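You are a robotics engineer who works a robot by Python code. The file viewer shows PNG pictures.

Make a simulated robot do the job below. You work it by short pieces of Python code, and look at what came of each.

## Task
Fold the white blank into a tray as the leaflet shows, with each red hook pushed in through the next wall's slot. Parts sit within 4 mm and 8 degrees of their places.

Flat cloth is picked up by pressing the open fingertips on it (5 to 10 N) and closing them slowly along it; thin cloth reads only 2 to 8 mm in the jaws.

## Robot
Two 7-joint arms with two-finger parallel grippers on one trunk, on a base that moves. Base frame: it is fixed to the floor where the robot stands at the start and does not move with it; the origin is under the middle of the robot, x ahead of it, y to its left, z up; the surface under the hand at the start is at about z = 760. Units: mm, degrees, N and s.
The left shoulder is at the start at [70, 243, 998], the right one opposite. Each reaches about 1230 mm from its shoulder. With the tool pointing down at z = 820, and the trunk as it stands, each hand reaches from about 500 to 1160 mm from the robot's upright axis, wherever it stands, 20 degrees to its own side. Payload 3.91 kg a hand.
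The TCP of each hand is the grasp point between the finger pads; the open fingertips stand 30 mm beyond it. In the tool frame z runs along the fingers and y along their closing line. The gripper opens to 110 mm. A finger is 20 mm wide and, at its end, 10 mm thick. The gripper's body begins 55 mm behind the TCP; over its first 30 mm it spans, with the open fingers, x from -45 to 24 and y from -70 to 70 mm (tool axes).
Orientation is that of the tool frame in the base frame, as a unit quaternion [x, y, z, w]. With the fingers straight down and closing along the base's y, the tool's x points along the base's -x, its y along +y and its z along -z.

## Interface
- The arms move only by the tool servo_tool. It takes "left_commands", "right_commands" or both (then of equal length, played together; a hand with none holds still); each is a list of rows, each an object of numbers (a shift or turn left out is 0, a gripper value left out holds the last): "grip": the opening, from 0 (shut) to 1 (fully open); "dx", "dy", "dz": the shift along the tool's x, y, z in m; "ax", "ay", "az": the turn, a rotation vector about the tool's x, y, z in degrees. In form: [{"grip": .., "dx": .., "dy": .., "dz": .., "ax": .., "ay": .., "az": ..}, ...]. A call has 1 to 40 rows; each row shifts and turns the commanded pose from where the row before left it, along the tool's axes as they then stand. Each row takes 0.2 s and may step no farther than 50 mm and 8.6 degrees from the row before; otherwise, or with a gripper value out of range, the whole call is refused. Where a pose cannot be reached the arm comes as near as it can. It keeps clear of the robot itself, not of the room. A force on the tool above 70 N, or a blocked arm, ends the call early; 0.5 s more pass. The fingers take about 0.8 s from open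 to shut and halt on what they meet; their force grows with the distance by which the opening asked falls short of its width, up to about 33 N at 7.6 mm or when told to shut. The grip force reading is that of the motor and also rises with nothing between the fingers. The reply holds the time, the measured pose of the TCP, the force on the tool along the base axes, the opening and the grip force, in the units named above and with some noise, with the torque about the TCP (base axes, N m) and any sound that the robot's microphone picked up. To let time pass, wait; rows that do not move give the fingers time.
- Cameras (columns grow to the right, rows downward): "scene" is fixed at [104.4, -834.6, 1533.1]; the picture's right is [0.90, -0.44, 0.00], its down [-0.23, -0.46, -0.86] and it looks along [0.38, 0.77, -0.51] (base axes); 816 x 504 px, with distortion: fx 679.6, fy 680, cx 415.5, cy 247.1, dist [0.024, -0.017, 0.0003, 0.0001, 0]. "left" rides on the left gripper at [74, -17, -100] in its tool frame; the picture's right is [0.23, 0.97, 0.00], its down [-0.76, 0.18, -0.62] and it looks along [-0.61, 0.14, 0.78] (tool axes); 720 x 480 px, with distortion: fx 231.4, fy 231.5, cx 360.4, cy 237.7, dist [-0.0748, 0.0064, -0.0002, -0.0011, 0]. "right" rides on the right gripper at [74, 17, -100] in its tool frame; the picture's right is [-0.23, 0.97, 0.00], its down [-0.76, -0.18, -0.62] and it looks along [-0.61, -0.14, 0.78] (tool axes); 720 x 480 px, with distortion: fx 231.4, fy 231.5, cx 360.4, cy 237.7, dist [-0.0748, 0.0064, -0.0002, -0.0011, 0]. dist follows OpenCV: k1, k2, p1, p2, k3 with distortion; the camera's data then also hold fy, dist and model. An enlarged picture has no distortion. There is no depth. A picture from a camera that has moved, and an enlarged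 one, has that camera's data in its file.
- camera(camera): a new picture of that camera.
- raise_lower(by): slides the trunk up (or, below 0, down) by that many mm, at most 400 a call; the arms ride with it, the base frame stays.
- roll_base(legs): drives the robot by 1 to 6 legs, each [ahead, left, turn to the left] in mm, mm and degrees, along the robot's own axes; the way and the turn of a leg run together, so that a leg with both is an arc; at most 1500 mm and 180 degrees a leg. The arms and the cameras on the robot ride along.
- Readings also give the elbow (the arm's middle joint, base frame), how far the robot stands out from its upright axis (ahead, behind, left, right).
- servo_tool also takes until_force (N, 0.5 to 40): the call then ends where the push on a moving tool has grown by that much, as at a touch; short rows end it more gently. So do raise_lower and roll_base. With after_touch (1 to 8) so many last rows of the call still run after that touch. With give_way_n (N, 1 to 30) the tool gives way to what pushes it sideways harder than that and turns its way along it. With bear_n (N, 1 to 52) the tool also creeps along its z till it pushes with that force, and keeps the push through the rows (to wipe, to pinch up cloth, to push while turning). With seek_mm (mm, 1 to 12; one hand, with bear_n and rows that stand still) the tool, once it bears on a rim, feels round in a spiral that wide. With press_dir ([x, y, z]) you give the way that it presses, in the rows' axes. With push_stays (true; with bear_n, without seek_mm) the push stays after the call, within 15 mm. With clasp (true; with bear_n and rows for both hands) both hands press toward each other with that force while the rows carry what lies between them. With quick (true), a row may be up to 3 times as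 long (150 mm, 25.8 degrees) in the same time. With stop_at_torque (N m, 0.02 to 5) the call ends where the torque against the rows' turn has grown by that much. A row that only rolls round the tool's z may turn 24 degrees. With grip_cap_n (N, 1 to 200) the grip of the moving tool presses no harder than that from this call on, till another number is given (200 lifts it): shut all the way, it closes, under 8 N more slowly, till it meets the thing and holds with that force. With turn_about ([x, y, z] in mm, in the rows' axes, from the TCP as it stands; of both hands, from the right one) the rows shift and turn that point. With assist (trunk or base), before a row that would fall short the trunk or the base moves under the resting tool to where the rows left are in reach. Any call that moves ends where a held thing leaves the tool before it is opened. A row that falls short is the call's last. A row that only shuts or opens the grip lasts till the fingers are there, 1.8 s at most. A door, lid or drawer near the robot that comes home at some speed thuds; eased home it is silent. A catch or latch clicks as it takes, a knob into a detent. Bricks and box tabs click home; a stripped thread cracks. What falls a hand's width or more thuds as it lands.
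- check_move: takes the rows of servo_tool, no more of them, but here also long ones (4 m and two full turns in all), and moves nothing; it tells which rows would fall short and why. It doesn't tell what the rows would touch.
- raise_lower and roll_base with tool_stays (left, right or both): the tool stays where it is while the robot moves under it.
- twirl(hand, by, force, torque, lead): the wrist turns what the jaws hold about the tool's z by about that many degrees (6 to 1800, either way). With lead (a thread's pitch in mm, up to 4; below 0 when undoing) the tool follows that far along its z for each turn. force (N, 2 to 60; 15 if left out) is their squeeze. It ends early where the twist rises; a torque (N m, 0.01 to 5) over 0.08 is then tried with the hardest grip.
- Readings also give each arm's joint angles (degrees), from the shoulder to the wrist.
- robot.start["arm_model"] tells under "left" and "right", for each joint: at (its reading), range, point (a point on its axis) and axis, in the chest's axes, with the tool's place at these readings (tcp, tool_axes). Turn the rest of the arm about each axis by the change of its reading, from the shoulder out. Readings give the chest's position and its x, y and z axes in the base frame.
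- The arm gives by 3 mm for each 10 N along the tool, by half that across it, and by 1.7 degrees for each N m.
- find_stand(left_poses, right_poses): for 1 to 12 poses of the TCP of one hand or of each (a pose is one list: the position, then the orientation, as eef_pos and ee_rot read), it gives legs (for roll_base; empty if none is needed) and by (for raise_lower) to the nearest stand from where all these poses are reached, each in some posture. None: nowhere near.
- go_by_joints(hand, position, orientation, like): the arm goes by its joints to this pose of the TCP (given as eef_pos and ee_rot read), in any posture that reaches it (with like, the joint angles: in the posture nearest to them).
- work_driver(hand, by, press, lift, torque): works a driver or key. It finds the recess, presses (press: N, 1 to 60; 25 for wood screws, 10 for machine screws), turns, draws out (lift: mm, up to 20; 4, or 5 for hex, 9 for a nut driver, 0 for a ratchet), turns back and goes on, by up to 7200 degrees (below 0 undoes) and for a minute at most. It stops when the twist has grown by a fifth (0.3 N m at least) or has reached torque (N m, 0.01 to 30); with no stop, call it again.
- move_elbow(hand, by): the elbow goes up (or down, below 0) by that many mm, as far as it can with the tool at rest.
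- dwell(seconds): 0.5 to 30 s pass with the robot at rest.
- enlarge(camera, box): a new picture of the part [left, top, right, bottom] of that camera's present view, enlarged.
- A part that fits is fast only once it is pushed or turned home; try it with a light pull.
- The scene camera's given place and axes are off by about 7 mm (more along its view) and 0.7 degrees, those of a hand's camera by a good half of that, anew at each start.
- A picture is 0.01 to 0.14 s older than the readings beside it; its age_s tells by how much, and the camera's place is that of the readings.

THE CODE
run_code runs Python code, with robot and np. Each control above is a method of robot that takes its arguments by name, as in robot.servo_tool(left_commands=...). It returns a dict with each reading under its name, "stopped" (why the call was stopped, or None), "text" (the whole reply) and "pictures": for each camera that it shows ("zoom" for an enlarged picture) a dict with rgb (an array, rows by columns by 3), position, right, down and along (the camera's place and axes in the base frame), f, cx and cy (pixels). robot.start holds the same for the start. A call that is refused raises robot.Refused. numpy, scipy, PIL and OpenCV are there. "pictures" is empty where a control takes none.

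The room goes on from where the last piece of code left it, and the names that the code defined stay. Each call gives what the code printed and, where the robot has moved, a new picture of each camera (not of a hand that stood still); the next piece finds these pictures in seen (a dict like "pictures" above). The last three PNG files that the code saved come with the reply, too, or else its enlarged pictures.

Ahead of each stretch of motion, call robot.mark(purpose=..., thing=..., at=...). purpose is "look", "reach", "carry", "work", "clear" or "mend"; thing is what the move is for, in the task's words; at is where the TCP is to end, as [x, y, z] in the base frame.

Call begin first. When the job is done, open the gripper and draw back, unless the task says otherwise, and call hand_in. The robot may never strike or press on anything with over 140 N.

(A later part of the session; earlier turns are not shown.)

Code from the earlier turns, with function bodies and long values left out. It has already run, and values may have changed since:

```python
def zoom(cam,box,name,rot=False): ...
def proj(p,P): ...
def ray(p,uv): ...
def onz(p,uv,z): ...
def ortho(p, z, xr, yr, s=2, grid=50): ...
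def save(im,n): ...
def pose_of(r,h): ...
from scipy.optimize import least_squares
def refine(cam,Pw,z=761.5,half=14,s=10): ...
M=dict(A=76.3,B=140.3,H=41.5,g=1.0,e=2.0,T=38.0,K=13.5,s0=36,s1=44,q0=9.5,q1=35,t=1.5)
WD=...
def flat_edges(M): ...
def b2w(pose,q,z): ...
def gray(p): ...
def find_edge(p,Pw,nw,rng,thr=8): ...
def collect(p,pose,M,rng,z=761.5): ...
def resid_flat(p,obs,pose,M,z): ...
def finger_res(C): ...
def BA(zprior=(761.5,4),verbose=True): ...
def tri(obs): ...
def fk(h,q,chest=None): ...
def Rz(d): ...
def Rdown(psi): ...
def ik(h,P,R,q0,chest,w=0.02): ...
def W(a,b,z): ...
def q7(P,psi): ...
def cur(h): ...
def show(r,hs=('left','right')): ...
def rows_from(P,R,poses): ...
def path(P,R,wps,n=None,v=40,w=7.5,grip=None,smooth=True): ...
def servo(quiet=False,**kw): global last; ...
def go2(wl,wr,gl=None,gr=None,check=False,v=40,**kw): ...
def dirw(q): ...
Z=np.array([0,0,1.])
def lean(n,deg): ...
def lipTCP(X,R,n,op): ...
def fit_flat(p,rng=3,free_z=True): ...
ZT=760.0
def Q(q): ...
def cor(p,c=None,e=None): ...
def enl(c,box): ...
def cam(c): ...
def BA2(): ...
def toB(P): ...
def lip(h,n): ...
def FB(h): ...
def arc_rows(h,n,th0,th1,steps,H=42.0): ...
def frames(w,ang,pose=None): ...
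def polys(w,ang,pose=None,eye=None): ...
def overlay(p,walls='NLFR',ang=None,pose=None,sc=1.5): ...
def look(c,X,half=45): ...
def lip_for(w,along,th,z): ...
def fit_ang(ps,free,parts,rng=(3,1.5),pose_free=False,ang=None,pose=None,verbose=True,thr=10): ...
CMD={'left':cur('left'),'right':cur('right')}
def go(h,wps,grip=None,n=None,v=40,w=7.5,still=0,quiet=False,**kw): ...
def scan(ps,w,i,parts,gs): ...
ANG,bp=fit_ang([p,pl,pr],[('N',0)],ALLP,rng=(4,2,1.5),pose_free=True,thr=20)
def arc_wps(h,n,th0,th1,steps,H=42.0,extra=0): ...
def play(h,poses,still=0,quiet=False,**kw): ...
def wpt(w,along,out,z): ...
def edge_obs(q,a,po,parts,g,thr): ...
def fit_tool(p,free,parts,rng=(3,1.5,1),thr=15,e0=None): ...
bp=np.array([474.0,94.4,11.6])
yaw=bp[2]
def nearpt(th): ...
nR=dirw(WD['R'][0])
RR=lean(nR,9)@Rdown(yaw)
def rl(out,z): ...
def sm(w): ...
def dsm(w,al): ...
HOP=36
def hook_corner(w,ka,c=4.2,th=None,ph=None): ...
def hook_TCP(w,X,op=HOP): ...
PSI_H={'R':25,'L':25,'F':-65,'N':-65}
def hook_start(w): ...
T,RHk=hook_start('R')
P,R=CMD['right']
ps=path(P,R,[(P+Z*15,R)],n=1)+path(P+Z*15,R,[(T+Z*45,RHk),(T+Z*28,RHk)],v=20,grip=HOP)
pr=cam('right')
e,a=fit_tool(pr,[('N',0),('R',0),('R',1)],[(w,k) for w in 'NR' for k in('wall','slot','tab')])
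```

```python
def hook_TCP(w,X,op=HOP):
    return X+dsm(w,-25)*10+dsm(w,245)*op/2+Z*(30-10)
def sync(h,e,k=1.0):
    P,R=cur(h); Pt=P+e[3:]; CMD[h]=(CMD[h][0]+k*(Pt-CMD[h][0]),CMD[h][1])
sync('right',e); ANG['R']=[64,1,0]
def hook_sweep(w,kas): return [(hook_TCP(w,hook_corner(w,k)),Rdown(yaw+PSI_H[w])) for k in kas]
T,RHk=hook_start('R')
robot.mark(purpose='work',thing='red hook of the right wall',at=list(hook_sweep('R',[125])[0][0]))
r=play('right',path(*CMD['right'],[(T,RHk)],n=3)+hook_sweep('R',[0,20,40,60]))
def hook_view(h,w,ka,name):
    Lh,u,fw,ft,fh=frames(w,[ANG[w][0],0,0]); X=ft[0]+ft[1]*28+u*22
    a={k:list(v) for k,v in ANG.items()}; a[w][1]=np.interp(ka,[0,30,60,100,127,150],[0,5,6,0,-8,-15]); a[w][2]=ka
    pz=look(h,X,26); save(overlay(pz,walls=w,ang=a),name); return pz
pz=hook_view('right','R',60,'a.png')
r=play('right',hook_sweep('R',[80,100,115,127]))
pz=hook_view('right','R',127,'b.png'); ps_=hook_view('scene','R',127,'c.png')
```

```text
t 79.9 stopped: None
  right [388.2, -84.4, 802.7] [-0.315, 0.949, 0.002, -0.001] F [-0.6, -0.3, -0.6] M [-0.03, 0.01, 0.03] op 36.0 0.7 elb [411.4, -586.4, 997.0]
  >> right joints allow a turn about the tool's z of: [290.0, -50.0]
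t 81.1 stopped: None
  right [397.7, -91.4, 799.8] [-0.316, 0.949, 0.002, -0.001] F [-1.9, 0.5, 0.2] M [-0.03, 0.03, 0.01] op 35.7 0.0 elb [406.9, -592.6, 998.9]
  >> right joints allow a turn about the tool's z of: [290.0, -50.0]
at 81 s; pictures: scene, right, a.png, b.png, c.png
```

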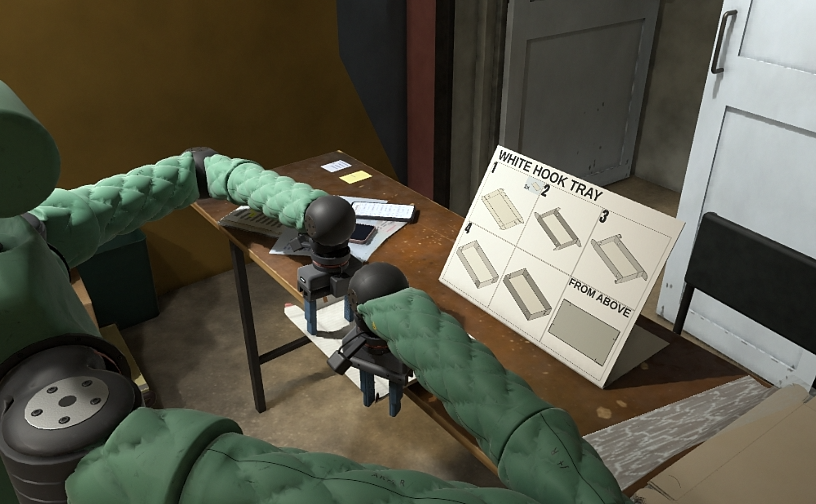

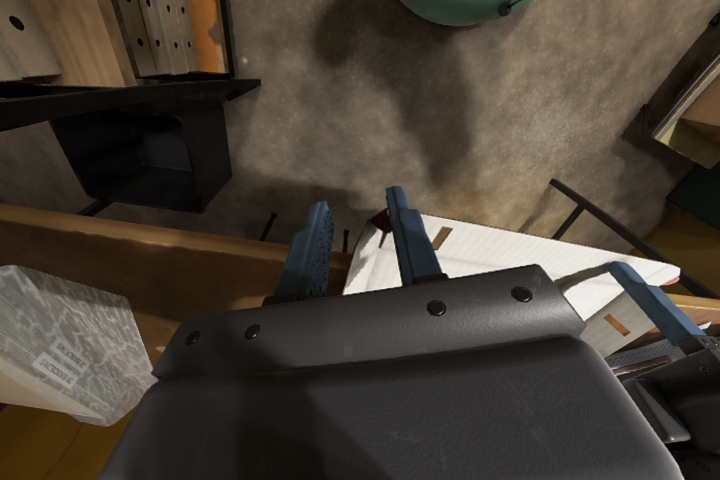

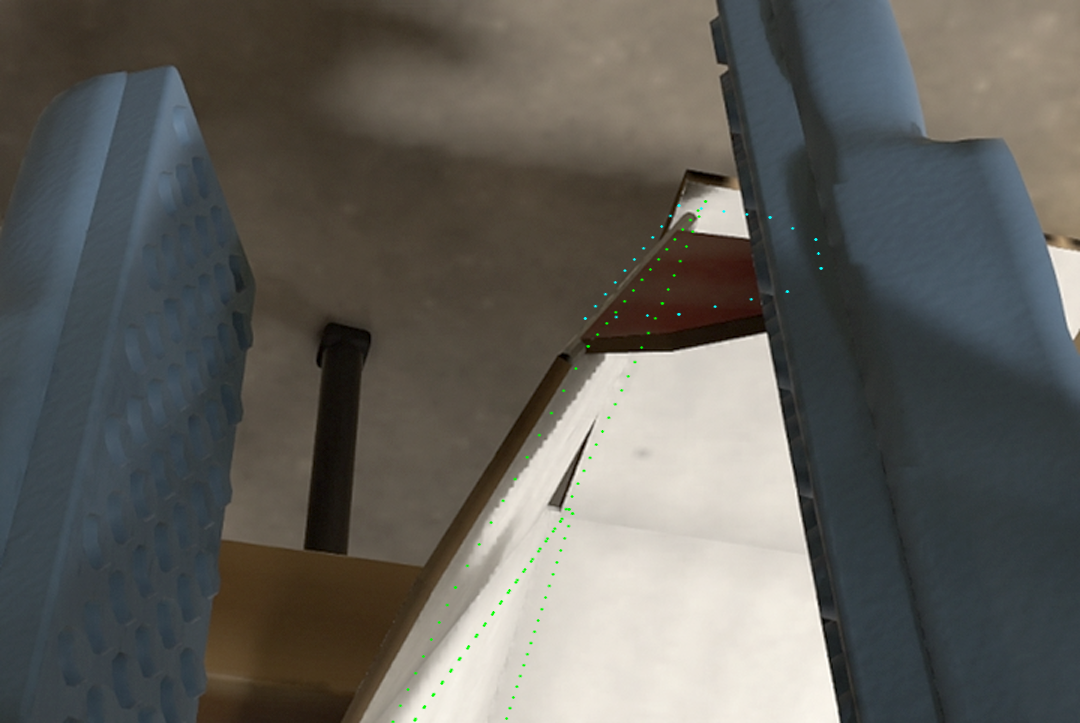

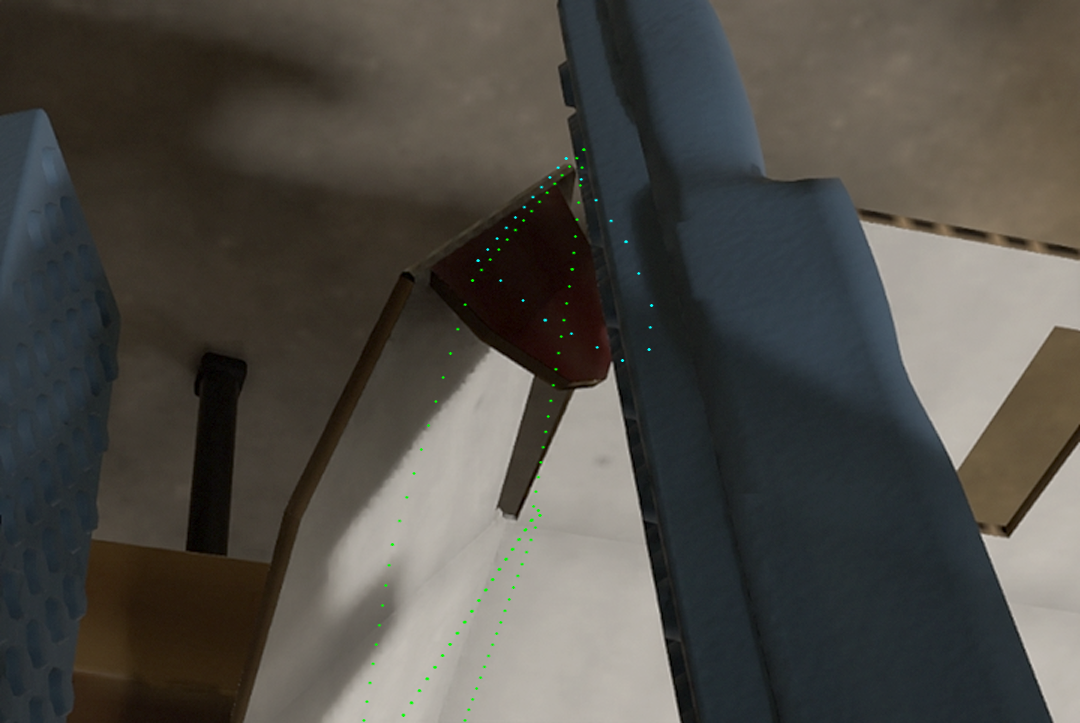

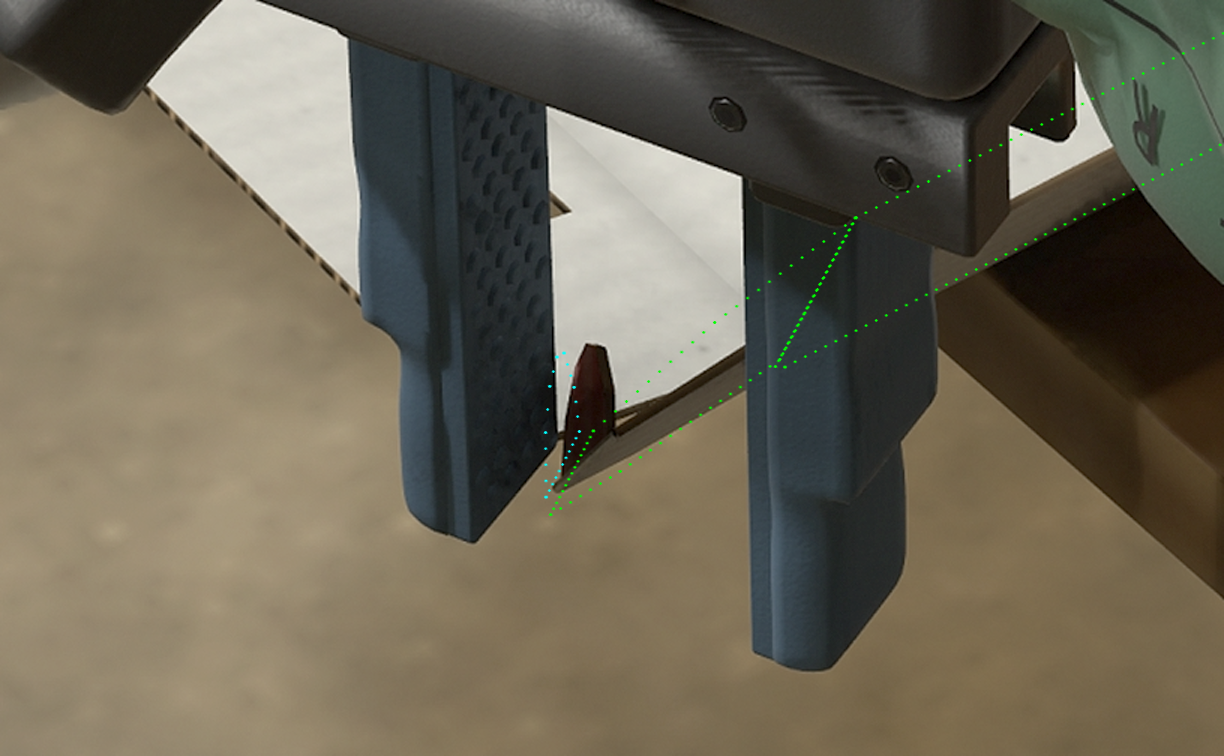

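```python
def ptfit(w,obs,x0,shift=True):
    def F(x):
        P=polys(w,x[:3]); out=[]
        for p,nm,k,uv in obs:
            q=cor(p); d=ray(q,(np.array(uv)+.5)/1.5-.5)[0]; v=P[nm][k]+(x[3:6] if p['cam']!='scene' else x[6:9])-q['position']; out+=list(v-d*(v@d))
        return np.r_[out,x[3:]*0.25]
    s=least_squares(F,np.r_[x0,np.zeros(6)]); print(s.x,'res',abs(s.fun[:-6]).max().round(2)); return s.x
x=ptfit('R',[(pz,'tab',3,(407,275)),(pz,'tab',4,(290,515)),(pz,'tab',2,(572,167)),(pz,'hook',3,(600,382)),(pz,'hook',4,(563,386)),(pz,'tab',0,(496,510)),(ps_,'hook',3,(597,345)),(ps_,'tab',2,(555,490))],[55,0,125])
last=robot.dwell(seconds=1); print(FB('right'))
```

```text
[ 53.88  -2.23 125.88   1.83  -1.53  -0.17   2.71  -0.71   0.42] res 0.93
[-0.87  0.22 -0.31]
at 82 s; pictures: scene
```

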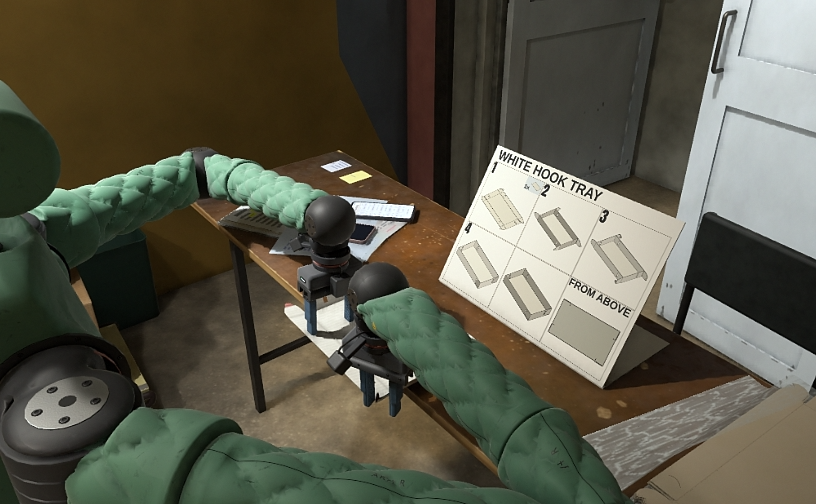

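```python
r=play('right',hook_sweep('R',[105,80,55,35]))
pz=hook_view('right','R',70,'b.png'); ps_=hook_view('scene','R',70,'c.png')
```

```text
t 83.3 stopped: None
  right [384.5, -90.9, 803.4] [-0.315, 0.949, 0.002, -0.001] F [-0.2, 0.7, -0.1] M [0.0, 0.01, 0.02] op 36.0 0.0 elb [406.5, -589.6, 996.2]
  >> right joints allow a turn about the tool's z of: [290.0, -50.0]
at 83 s; pictures: scene, right, b.png, c.png
```

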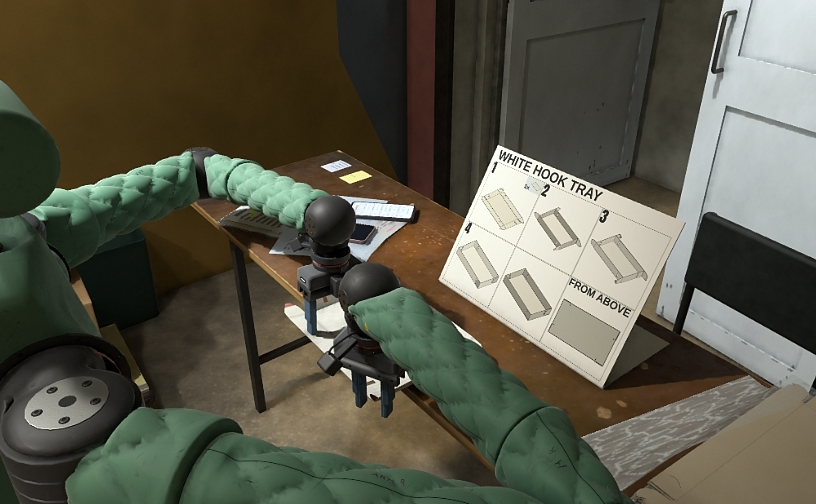

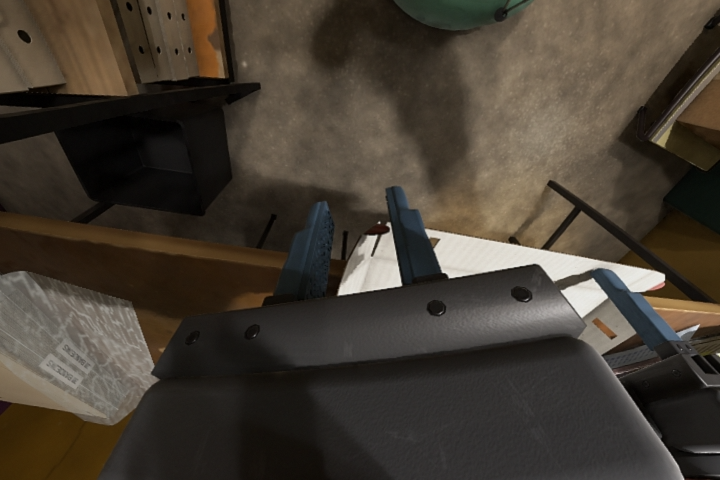

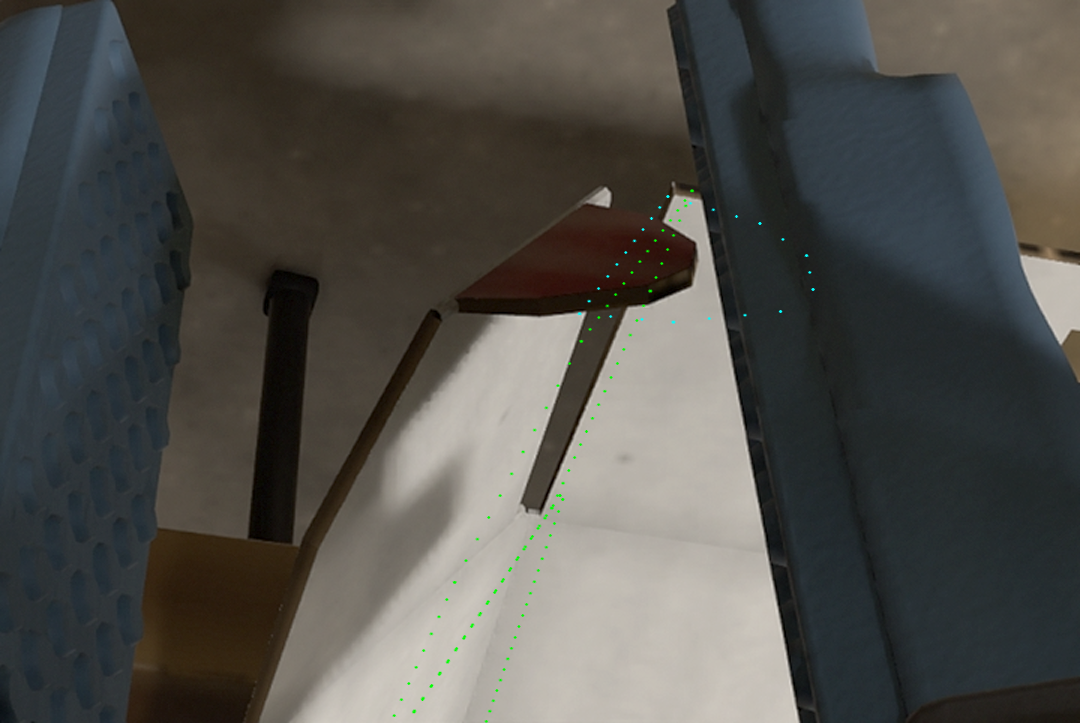

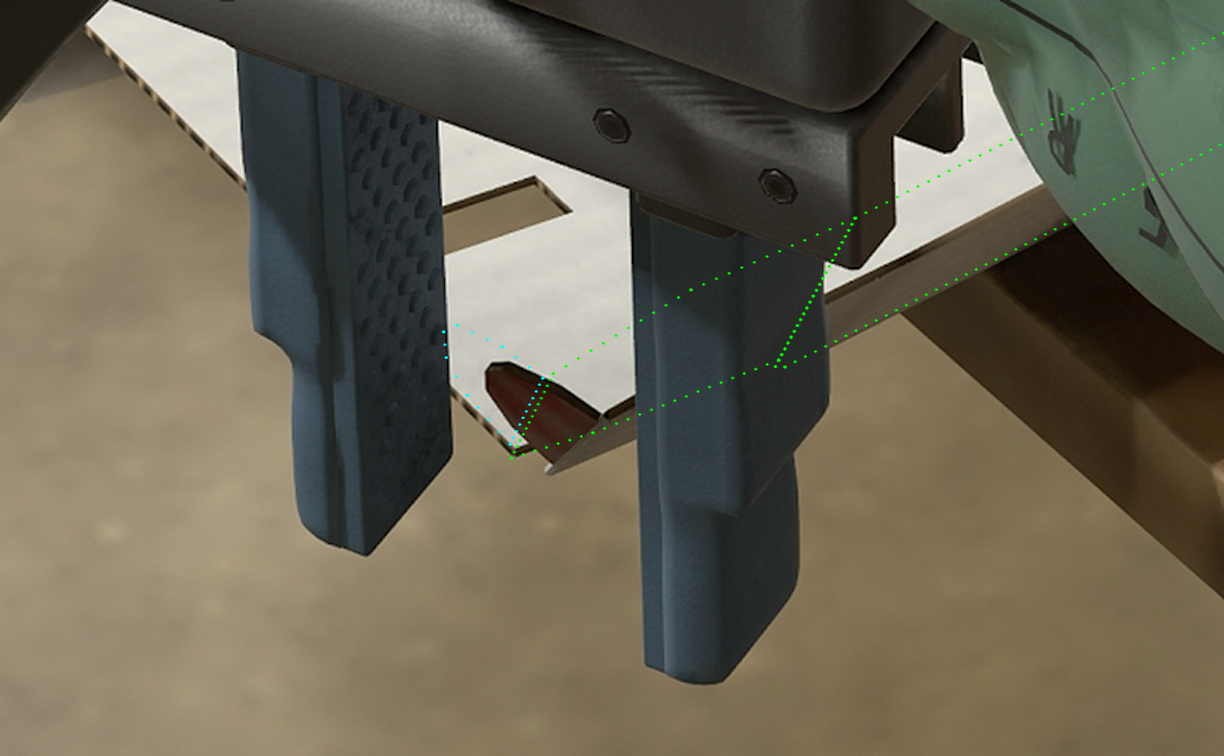

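```python
x=ptfit('R',[(pz,'tab',3,(435,313)),(pz,'tab',4,(309,548)),(pz,'tab',2,(604,190)),(pz,'hook',3,(695,257)),(pz,'hook',4,(691,275)),(pz,'hook',6,(455,303)),(pz,'tab',0,(519,509)),(ps_,'hook',4,(503,366)),(ps_,'hook',3,(488,368)),(ps_,'tab',2,(549,470)),(ps_,'tab',3,(607,414))],[55,0,75])
a={k:list(v) for k,v in ANG.items()}; a['R']=list(x[:3])
save(overlay(pz,walls='R',ang=a,pose=np.r_[bp+[x[3],x[4],0],x[5]]),'a.png'); save(overlay(ps_,walls='R',ang=a,pose=np.r_[bp+[x[6],x[7],0],x[8]]),'b.png')
pl=cam('left'); e,a2=fit_tool(pl,[('N',0),('L',0),('F',0)],[(w,k) for w in 'NLF' for k in('wall','slot','tab')])
```

```text
[55.11  1.22 61.64  0.65 -2.19  2.44  3.06 -0.83  0.36] res 1.77
tool fit 97 inl 93 [ 0.32 -0.08  0.11 -1.45  1.19  1.26  7.82 65.83 61.87]
at 83 s; pictures: a.png, b.png
```

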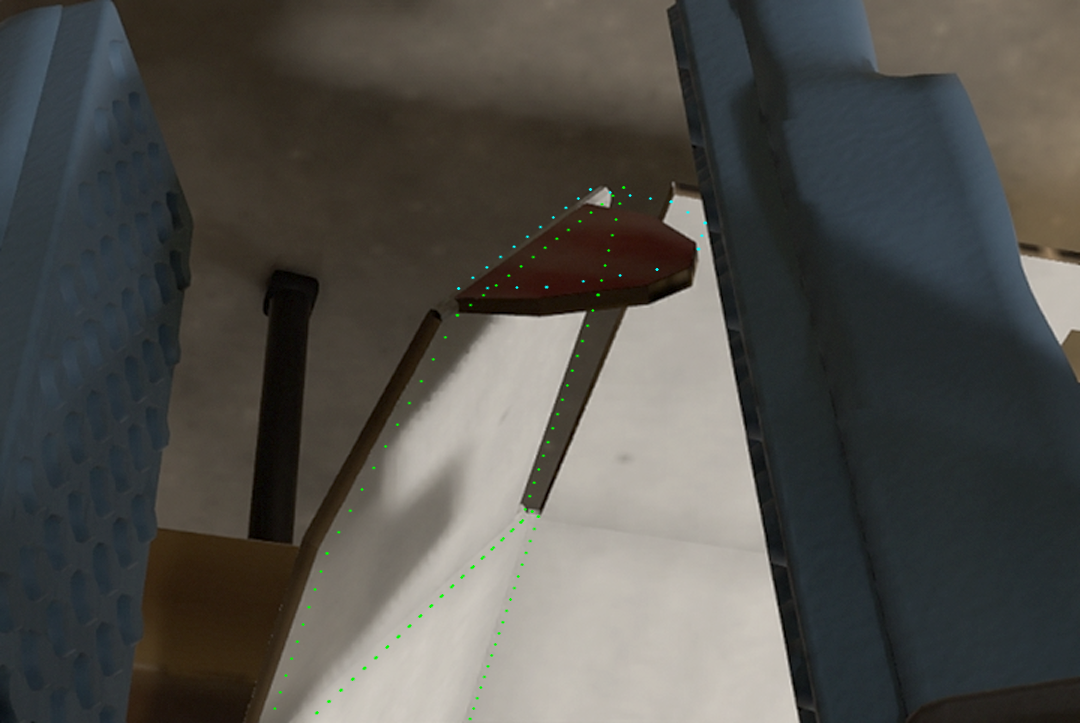

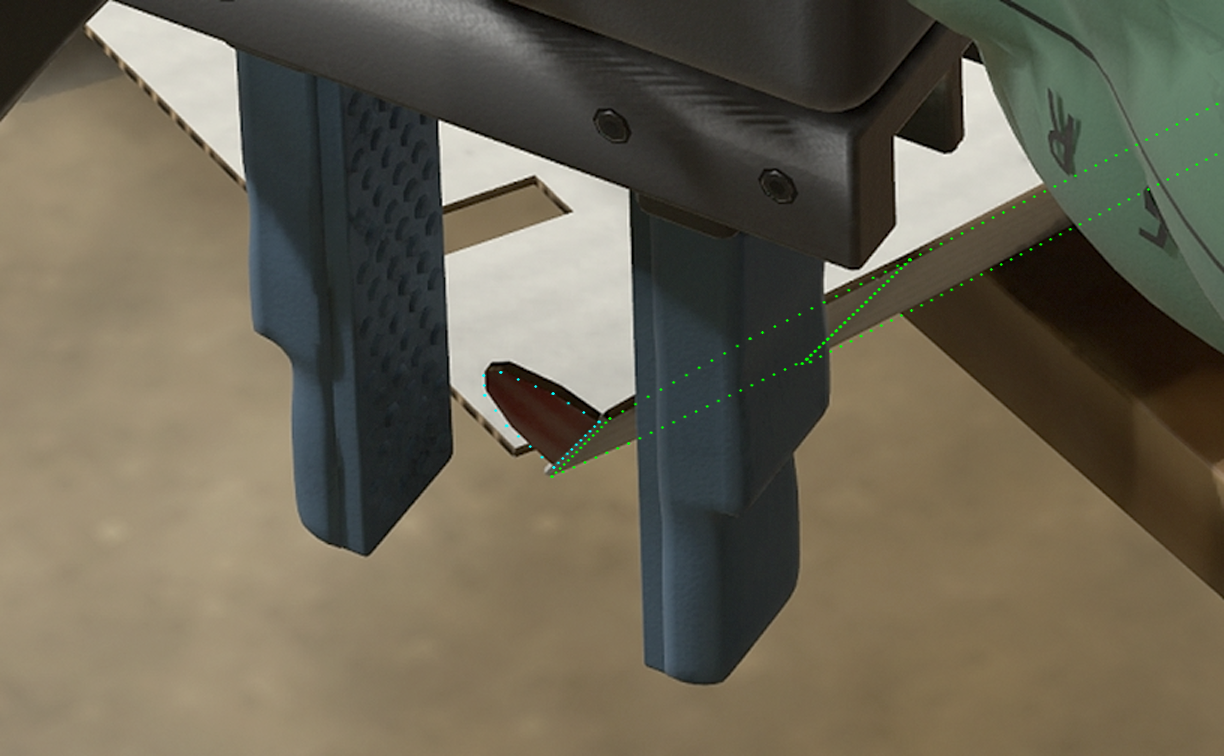

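```python
_frames=frames
def frames(w,ang,pose=None):
    # hinges lie on the inner face; returned origins are on the mid plane
    if pose is None: pose=bp
    Rb=Rz(pose[2]); n=Rb@np.r_[WD[w][0],0]; s=Rb@np.r_[WD[w][1],0]
    D,Lh=(M['A'],M['B']) if w in 'FN' else (M['B'],M['A'])
    th,ph,ka=np.radians(ang); O=np.array([pose[0],pose[1],ZT+1.6+(pose[3] if len(pose)>3 else 0)])+n*D
    u=n*np.cos(th)+Z*np.sin(th); m=-n*np.sin(th)+Z*np.cos(th)
    O2=O+s*(Lh+M['e']); d=s*np.cos(ph)+m*np.sin(ph); m2=-s*np.sin(ph)+m*np.cos(ph)
    O3=O2+d*M['T']; d3=d*np.cos(ka)+m2*np.sin(ka); m3=-d*np.sin(ka)+m2*np.cos(ka)
    return Lh,u,(O-.8*m,s,m),(O2-.8*m2,d,m2),(O3-.8*m3,d3,m3)
x=ptfit('R',[(pz,'tab',3,(435,313)),(pz,'tab',4,(309,548)),(pz,'tab',2,(604,190)),(pz,'hook',3,(695,257)),(pz,'hook',4,(691,275)),(pz,'hook',6,(455,303)),(pz,'tab',0,(515,509)),(ps_,'hook',4,(503,366)),(ps_,'hook',3,(488,368)),(ps_,'tab',2,(549,470)),(ps_,'tab',3,(607,414))],[55,0,75])
ANG['R']=list(x[:3])
e,a2=fit_tool(pl,[('N',0),('L',0),('F',0)],[(w,k) for w in 'NLF' for k in('wall','slot','tab')])
ANG['F'][0]=a2['F'][0]; ANG['L'][0]=a2['L'][0]; ANG['N'][0]=9
T,RHk=hook_start('F')
robot.mark(purpose='reach',thing='red hook of the far wall',at=list(T))
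P,R=CMD['right']
ps=path(P,R,[(P+Z*42,R),(T+Z*45,RHk),(T+Z*26,RHk)],v=22,w=8.3,grip=HOP)
r=play('right',ps)
pr=cam('right'); e,a=fit_tool(pr,[('F',0),('R',0),('F',1)],[(w,k) for w in 'FR' for k in('wall','slot','tab')]); save(overlay(pr,ang=a),'b.png')
print(cur('right')[0]-CMD['right'][0])
```

```text
[54.97  1.24 62.8   1.01 -1.59  1.72  3.05 -0.74  0.27] res 1.54
tool fit 94 inl 87 [ 0.6   0.45  0.18 -1.19  1.14  0.76  8.18 67.07 59.15]
t 86.8 stopped: None
  right [627.1, -79.0, 823.7] [0.448, 0.894, 0.001, -0.002] F [0.1, -0.4, -0.6] M [-0.01, 0.02, -0.02] op 36.0 0.1 elb [443.0, -548.2, 1014.1]
  >> right joints allow a turn about the tool's z of: [220.0, -110.0]
tool fit 73 inl 72 [ 0.02 -0.42  0.1  -2.44  0.54  0.74 63.06 54.73  0.57]
[ 0.71 -2.19 -0.51]
at 87 s; pictures: scene, right, b.png
```

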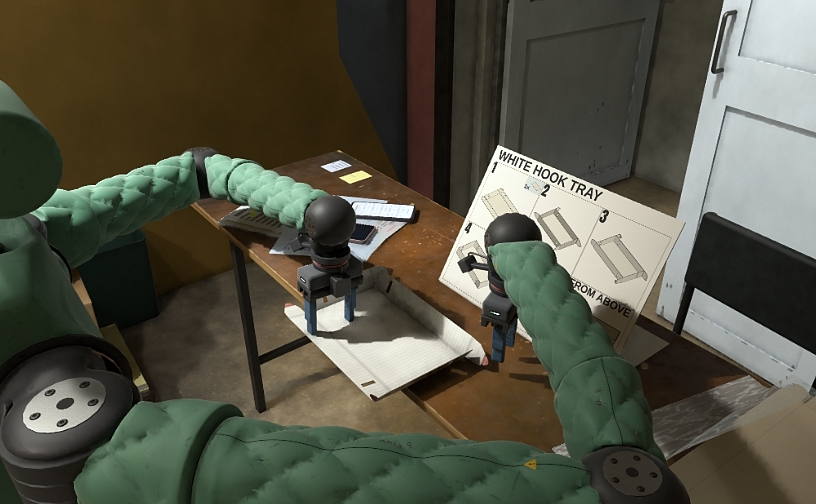

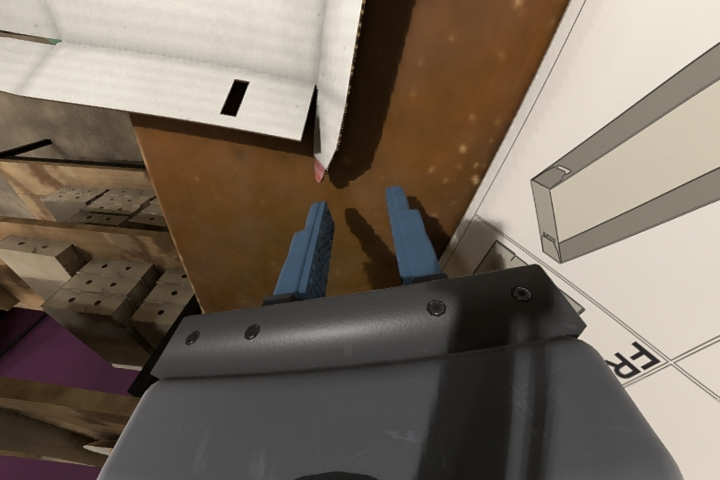

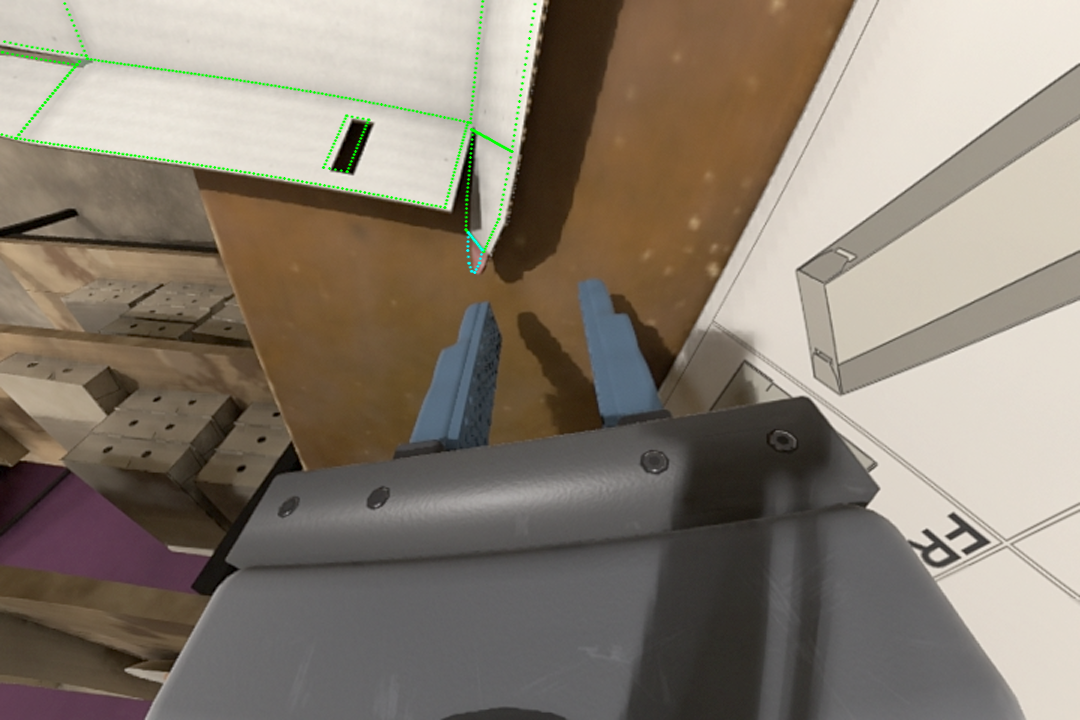

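```python
_cor=cor
def cor(p,c=None,e=None): return _cor(p,c,p.get('e') if e is None else e)
def hook_sweep(w,kas): return [(hook_TCP(w,hook_corner(w,k,ph=np.interp(k,[0,30,60,100,127],[0,5,6,2,-3]))),Rdown(yaw+PSI_H[w])) for k in kas]
def hook_view(h,w,ang,name,e=None,half=26):
    Lh,u,fw,ft,fh=frames(w,ang); X=ft[0]+ft[1]*28+u*22
    a={k:list(v) for k,v in ANG.items()}; a[w]=ang
    pz=look(h,X,half); pz['e']=e; save(overlay(pz,walls=w,ang=a),name); return pz
sync('right',e); ANG['F']=[63,0,0]
robot.mark(purpose='work',thing='red hook of the far wall',at=list(hook_sweep('F',[120])[0][0]))
T,RHk=hook_start('F')
r=play('right',path(*CMD['right'],[(T,RHk)],n=3)+hook_sweep('F',[0,20,40,60,80,100,112,120]))
pz=hook_view('right','F',[63,0,120],'a.png',e)
r=play('right',hook_sweep('F',[100,75,50,30]))
pz=hook_view('right','F',[63,2,65],'b.png',e); ps_=hook_view('scene','F',[63,2,65],'c.png')
```

```text
t 89.4 stopped: None
  right [608.5, -57.8, 804.0] [0.448, 0.894, 0.001, -0.002] F [1.3, -1.1, 0.8] M [-0.01, 0.02, 0.01] op 36.0 0.1 elb [448.9, -537.7, 1006.4]
  >> right joints allow a turn about the tool's z of: [220.0, -120.0]
t 90.7 stopped: None
  right [613.2, -71.5, 800.7] [0.448, 0.894, 0.001, -0.002] F [0.5, -0.5, 1.1] M [0.01, 0.0, 0.01] op 36.0 0.1 elb [443.6, -548.0, 1009.1]
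  >> right joints allow a turn about the tool's z of: [220.0, -120.0]
at 91 s; pictures: scene, right, a.png, b.png, c.png
```

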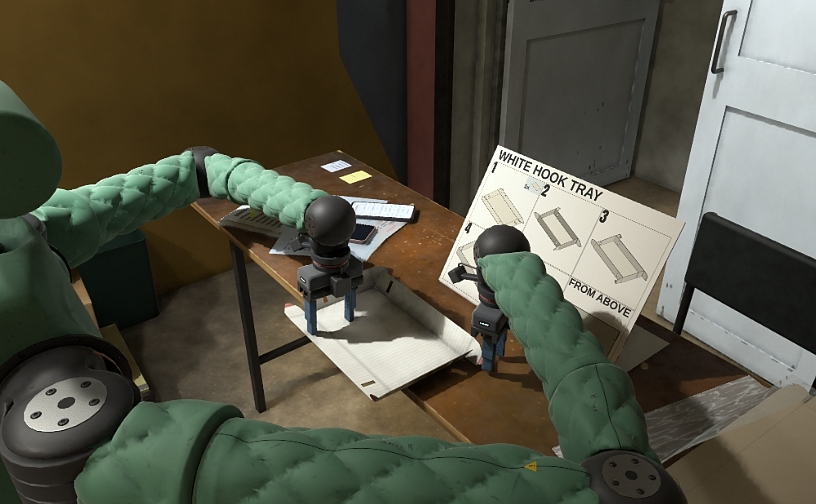

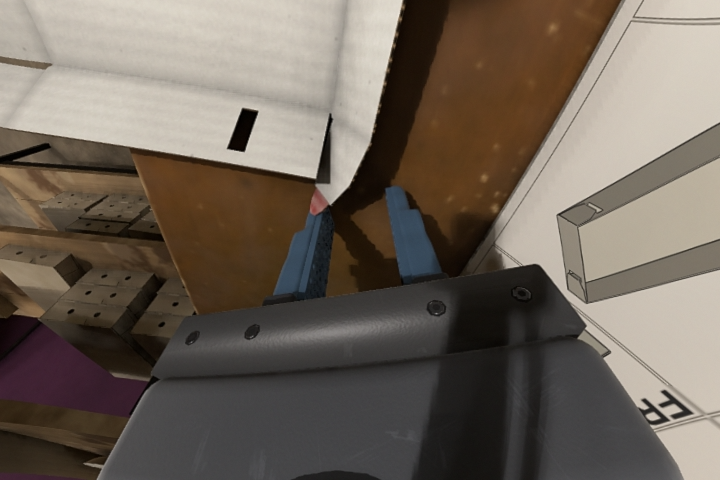

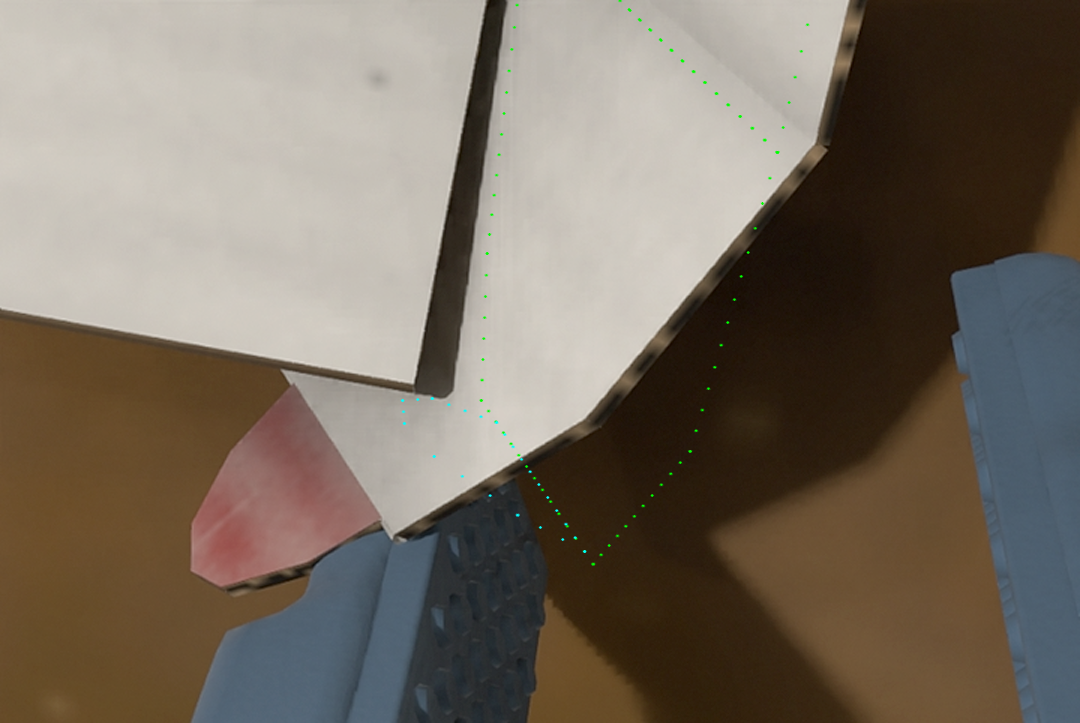

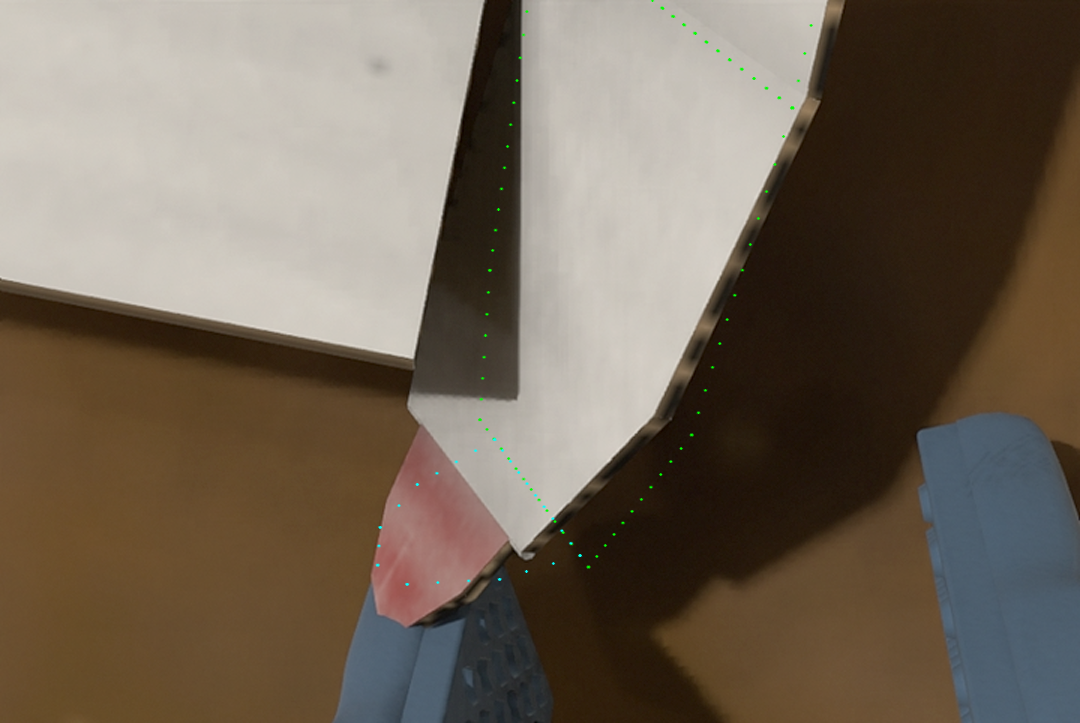

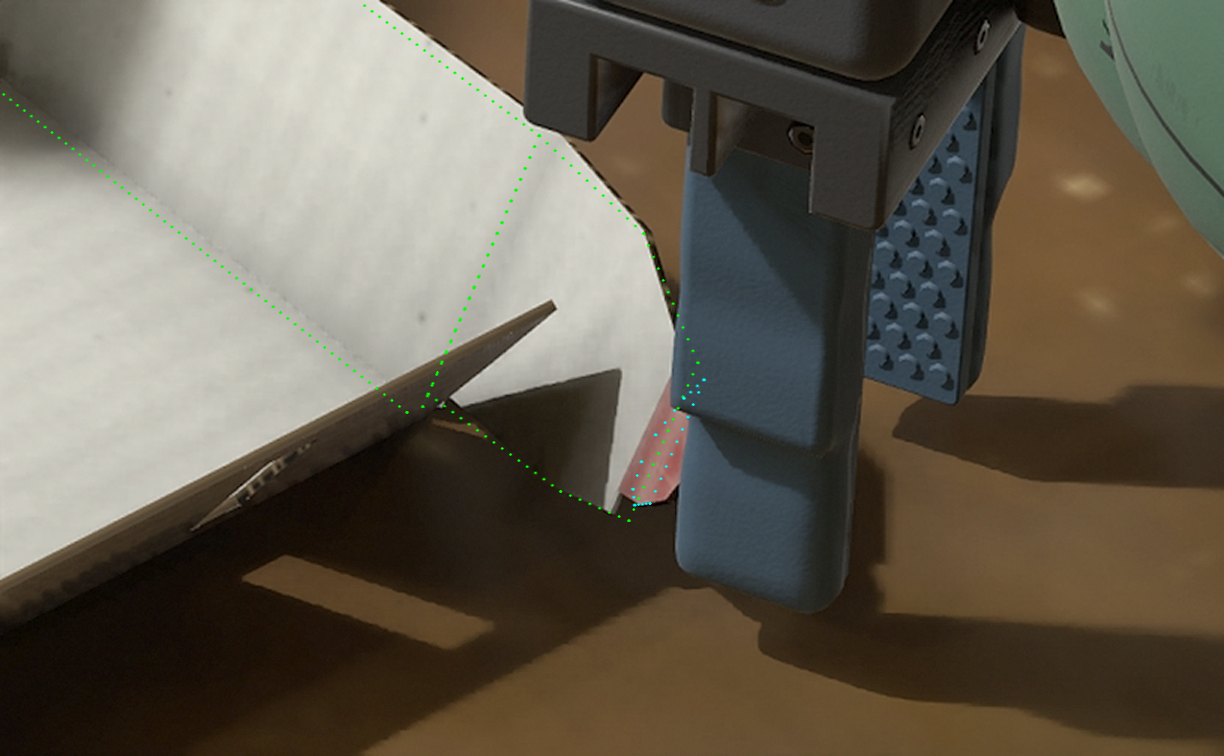

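```python
p=enl('scene',[270,255,510,420]); pl=cam('left'); pr=cam('right')
WS=[(w,k) for w in 'NLFR' for k in('wall','slot')]
a,po=fit_ang([p],[('N',0),('L',0),('F',0),('R',0)],WS,rng=(3,1.5,1),pose_free=True,thr=15)
a,po=fit_ang([p,pl,pr],[('N',0),('L',0),('F',0),('R',0)],WS,rng=(3,1.5),pose_free=True,thr=15)
ANG,bp=a,po; yaw=bp[2]
e,a=fit_tool(pr,[('F',0),('R',0)],[(w,k) for w in 'FR' for k in('wall','slot')]); pz['e']=e; pr['e']=e
x=ptfit('F',[(pz,'tab',5,(812,100)),(pz,'tab',4,(667,418)),(pz,'tab',3,(528,555)),(pz,'tab',2,(413,408)),(pz,'hook',3,(384,617)),(pz,'hook',4,(418,626)),(pz,'hook',6,(513,546)),(ps_,'tab',2,(611,512)),(ps_,'tab',4,(650,232))],[62,13,20])
ANG['F']=list(x[:3]); save(overlay(p),'a.png'); save(overlay(pz),'b.png'); save(overlay(pr),'c.png')
def tsm(w,X):
    Lh,u,fw,ft,fh=frames(w,[90,0,0]); s,m=sm(w); d=np.asarray(X)-(ft[0]+.8*m); return np.array([d@s,d@m,X[2]-ZT])
P,R=cur('right'); print('corner',tsm('F',P+e[3:]+R@[10,-18,20]),'tip',tsm('F',polys('F',ANG['F'])['hook'][3]),'planned',tsm('F',hook_corner('F',30)))
```

```text
fit 121 inl 110 {'N0': 10.8, 'L0': 71.5, 'F0': 61.0, 'R0': 58.5} [475.69  93.34  11.68]
fit 248 inl 195 {'N0': 10.2, 'L0': 66.9, 'F0': 61.8, 'R0': 58.4} [476.06  93.39  11.7 ]
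tool fit 49 inl 49 [ 0.07 -0.04  0.08  0.32 -0.93  1.55 61.6  54.01]
[60.42 12.28 13.33 -0.3  -0.88 -1.14 -0.46  0.33 -0.16] res 0.67
corner [47.07 -4.67 22.3 ] tip [49.94  1.52 25.81] planned [48.34 -5.29 24.1 ]
at 91 s; pictures: a.png, b.png, c.png
```

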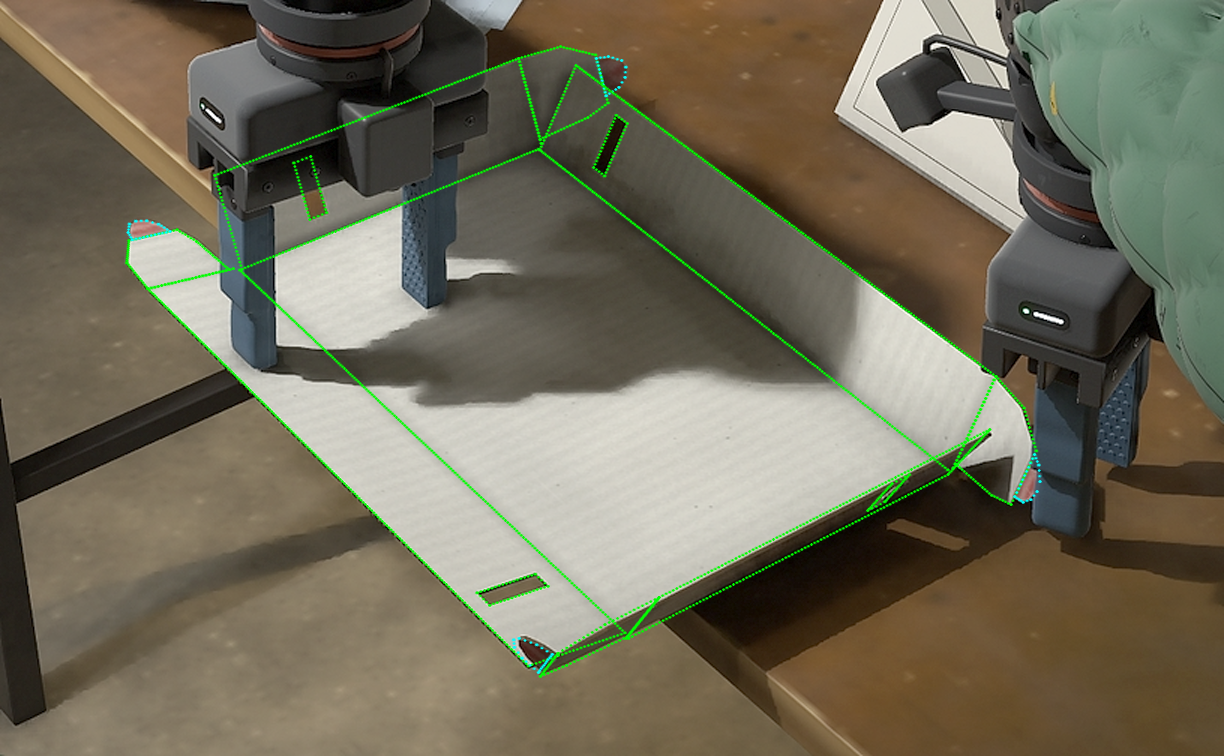

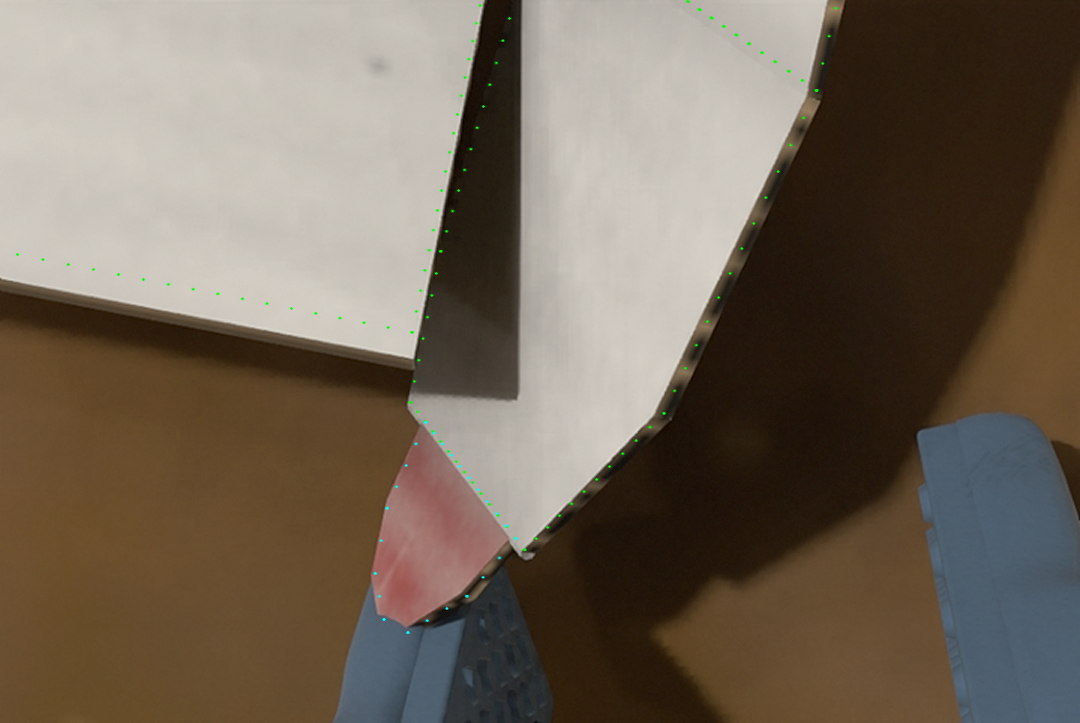

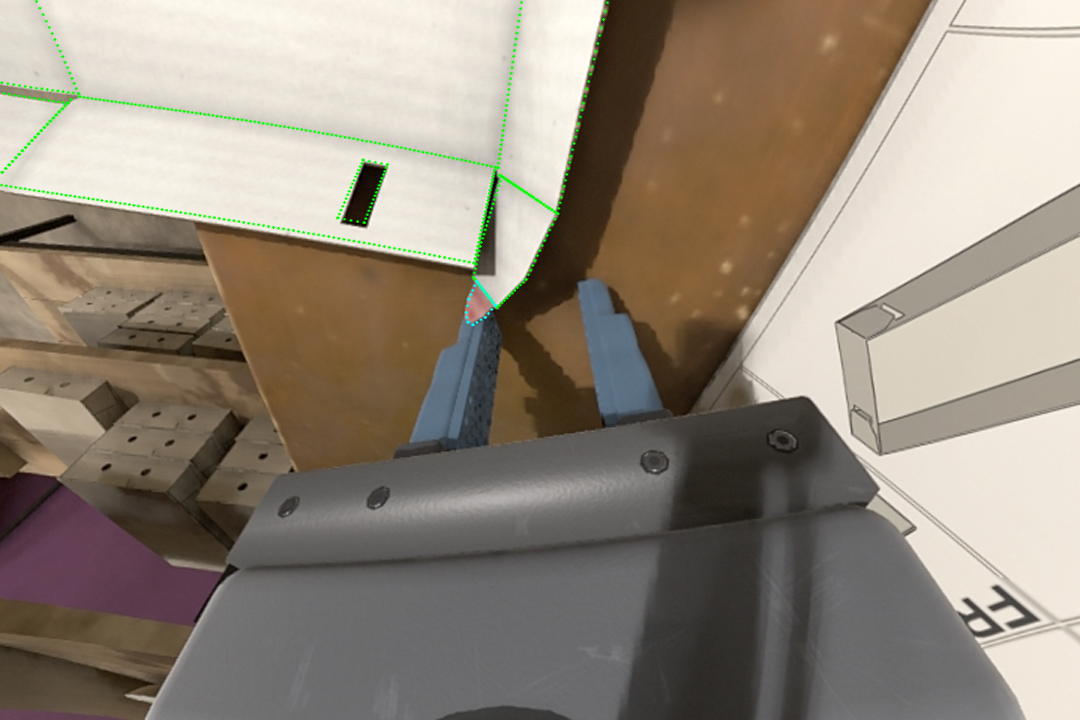

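```python
ANG['R'][0]=54.5
FA=175
def hook_corner(w,ka,c=3.6,th=None,ph=0):
    Lh,u,fw,ft,(O3,d3,m3)=frames(w,[ANG[w][0] if th is None else th,ph,ka])
    tip=O3+u*20.3+d3*M['K']-0.8*m3
    s,m=sm(w); beta=np.degrees(np.arctan2(d3@m,d3@s))
    return tip-c*(dsm(w,FA-90) if beta<FA-90 else d3*[1,1,0])
def hook_TCP(w,X,op=HOP): return X+dsm(w,FA-180)*10+dsm(w,FA+90)*op/2+Z*20
def hook_R(w): return Rdown(yaw+PSI_H[w]-(FA-155))
P,R=CMD['right']; X=P+R@[10,-18,20]
T=hook_TCP('F',X+sm('F')[0]*9)
robot.mark(purpose='mend',thing='red hook of the far wall',at=list(T))
r=play('right',path(P,R,[(T,hook_R('F'))],n=3,smooth=False))
pr=cam('right'); e,a=fit_tool(pr,[('F',0),('R',0)],[(w,k) for w in 'FR' for k in('wall','slot')]); ANG['F'][0]=a['F'][0]
def fit_hook(h,w,guesses,e,name,half=26):
    pz=hook_view(h,w,guesses[0],name,e,half); best=None
    for g in guesses:
        a={k:list(v) for k,v in ANG.items()}; a[w]=list(g)
        a,_=fit_ang([pz],[(w,1),(w,2)],[(w,'tab'),(w,'hook')],rng=(3,1.5,1),ang=a,thr=8,verbose=False)
        n=len(edge_obs(cor(pz),a,bp,[(w,'tab'),(w,'hook')],0.6,8))
        if best is None or n>best[0]: best=(n,a)
    print('hook fit',best[0],np.round(best[1][w],1)); save(overlay(pz,walls=w,ang=best[1]),name); return pz,best[1][w]
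pz,g=fit_hook('right','F',[[ANG['F'][0],p_,k_] for p_ in (2,8,13) for k_ in (0,15)],e,'a.png')
```

```text
t 91.7 stopped: None
  right [615.8, -86.4, 801.5] [0.596, 0.803, 0.0, 0.0] F [1.4, -0.9, 0.4] M [-0.05, 0.03, 0.04] op 36.0 0.1 elb [435.0, -556.1, 1002.6]
  >> right joints allow a turn about the tool's z of: [200.0, -130.0]
tool fit 48 inl 48 [-0.    0.24  0.19 -0.7  -1.06  1.06 61.63 54.52]
hook fit 26 [61.6 11.3 14. ]
at 92 s; pictures: scene, right, a.png
```

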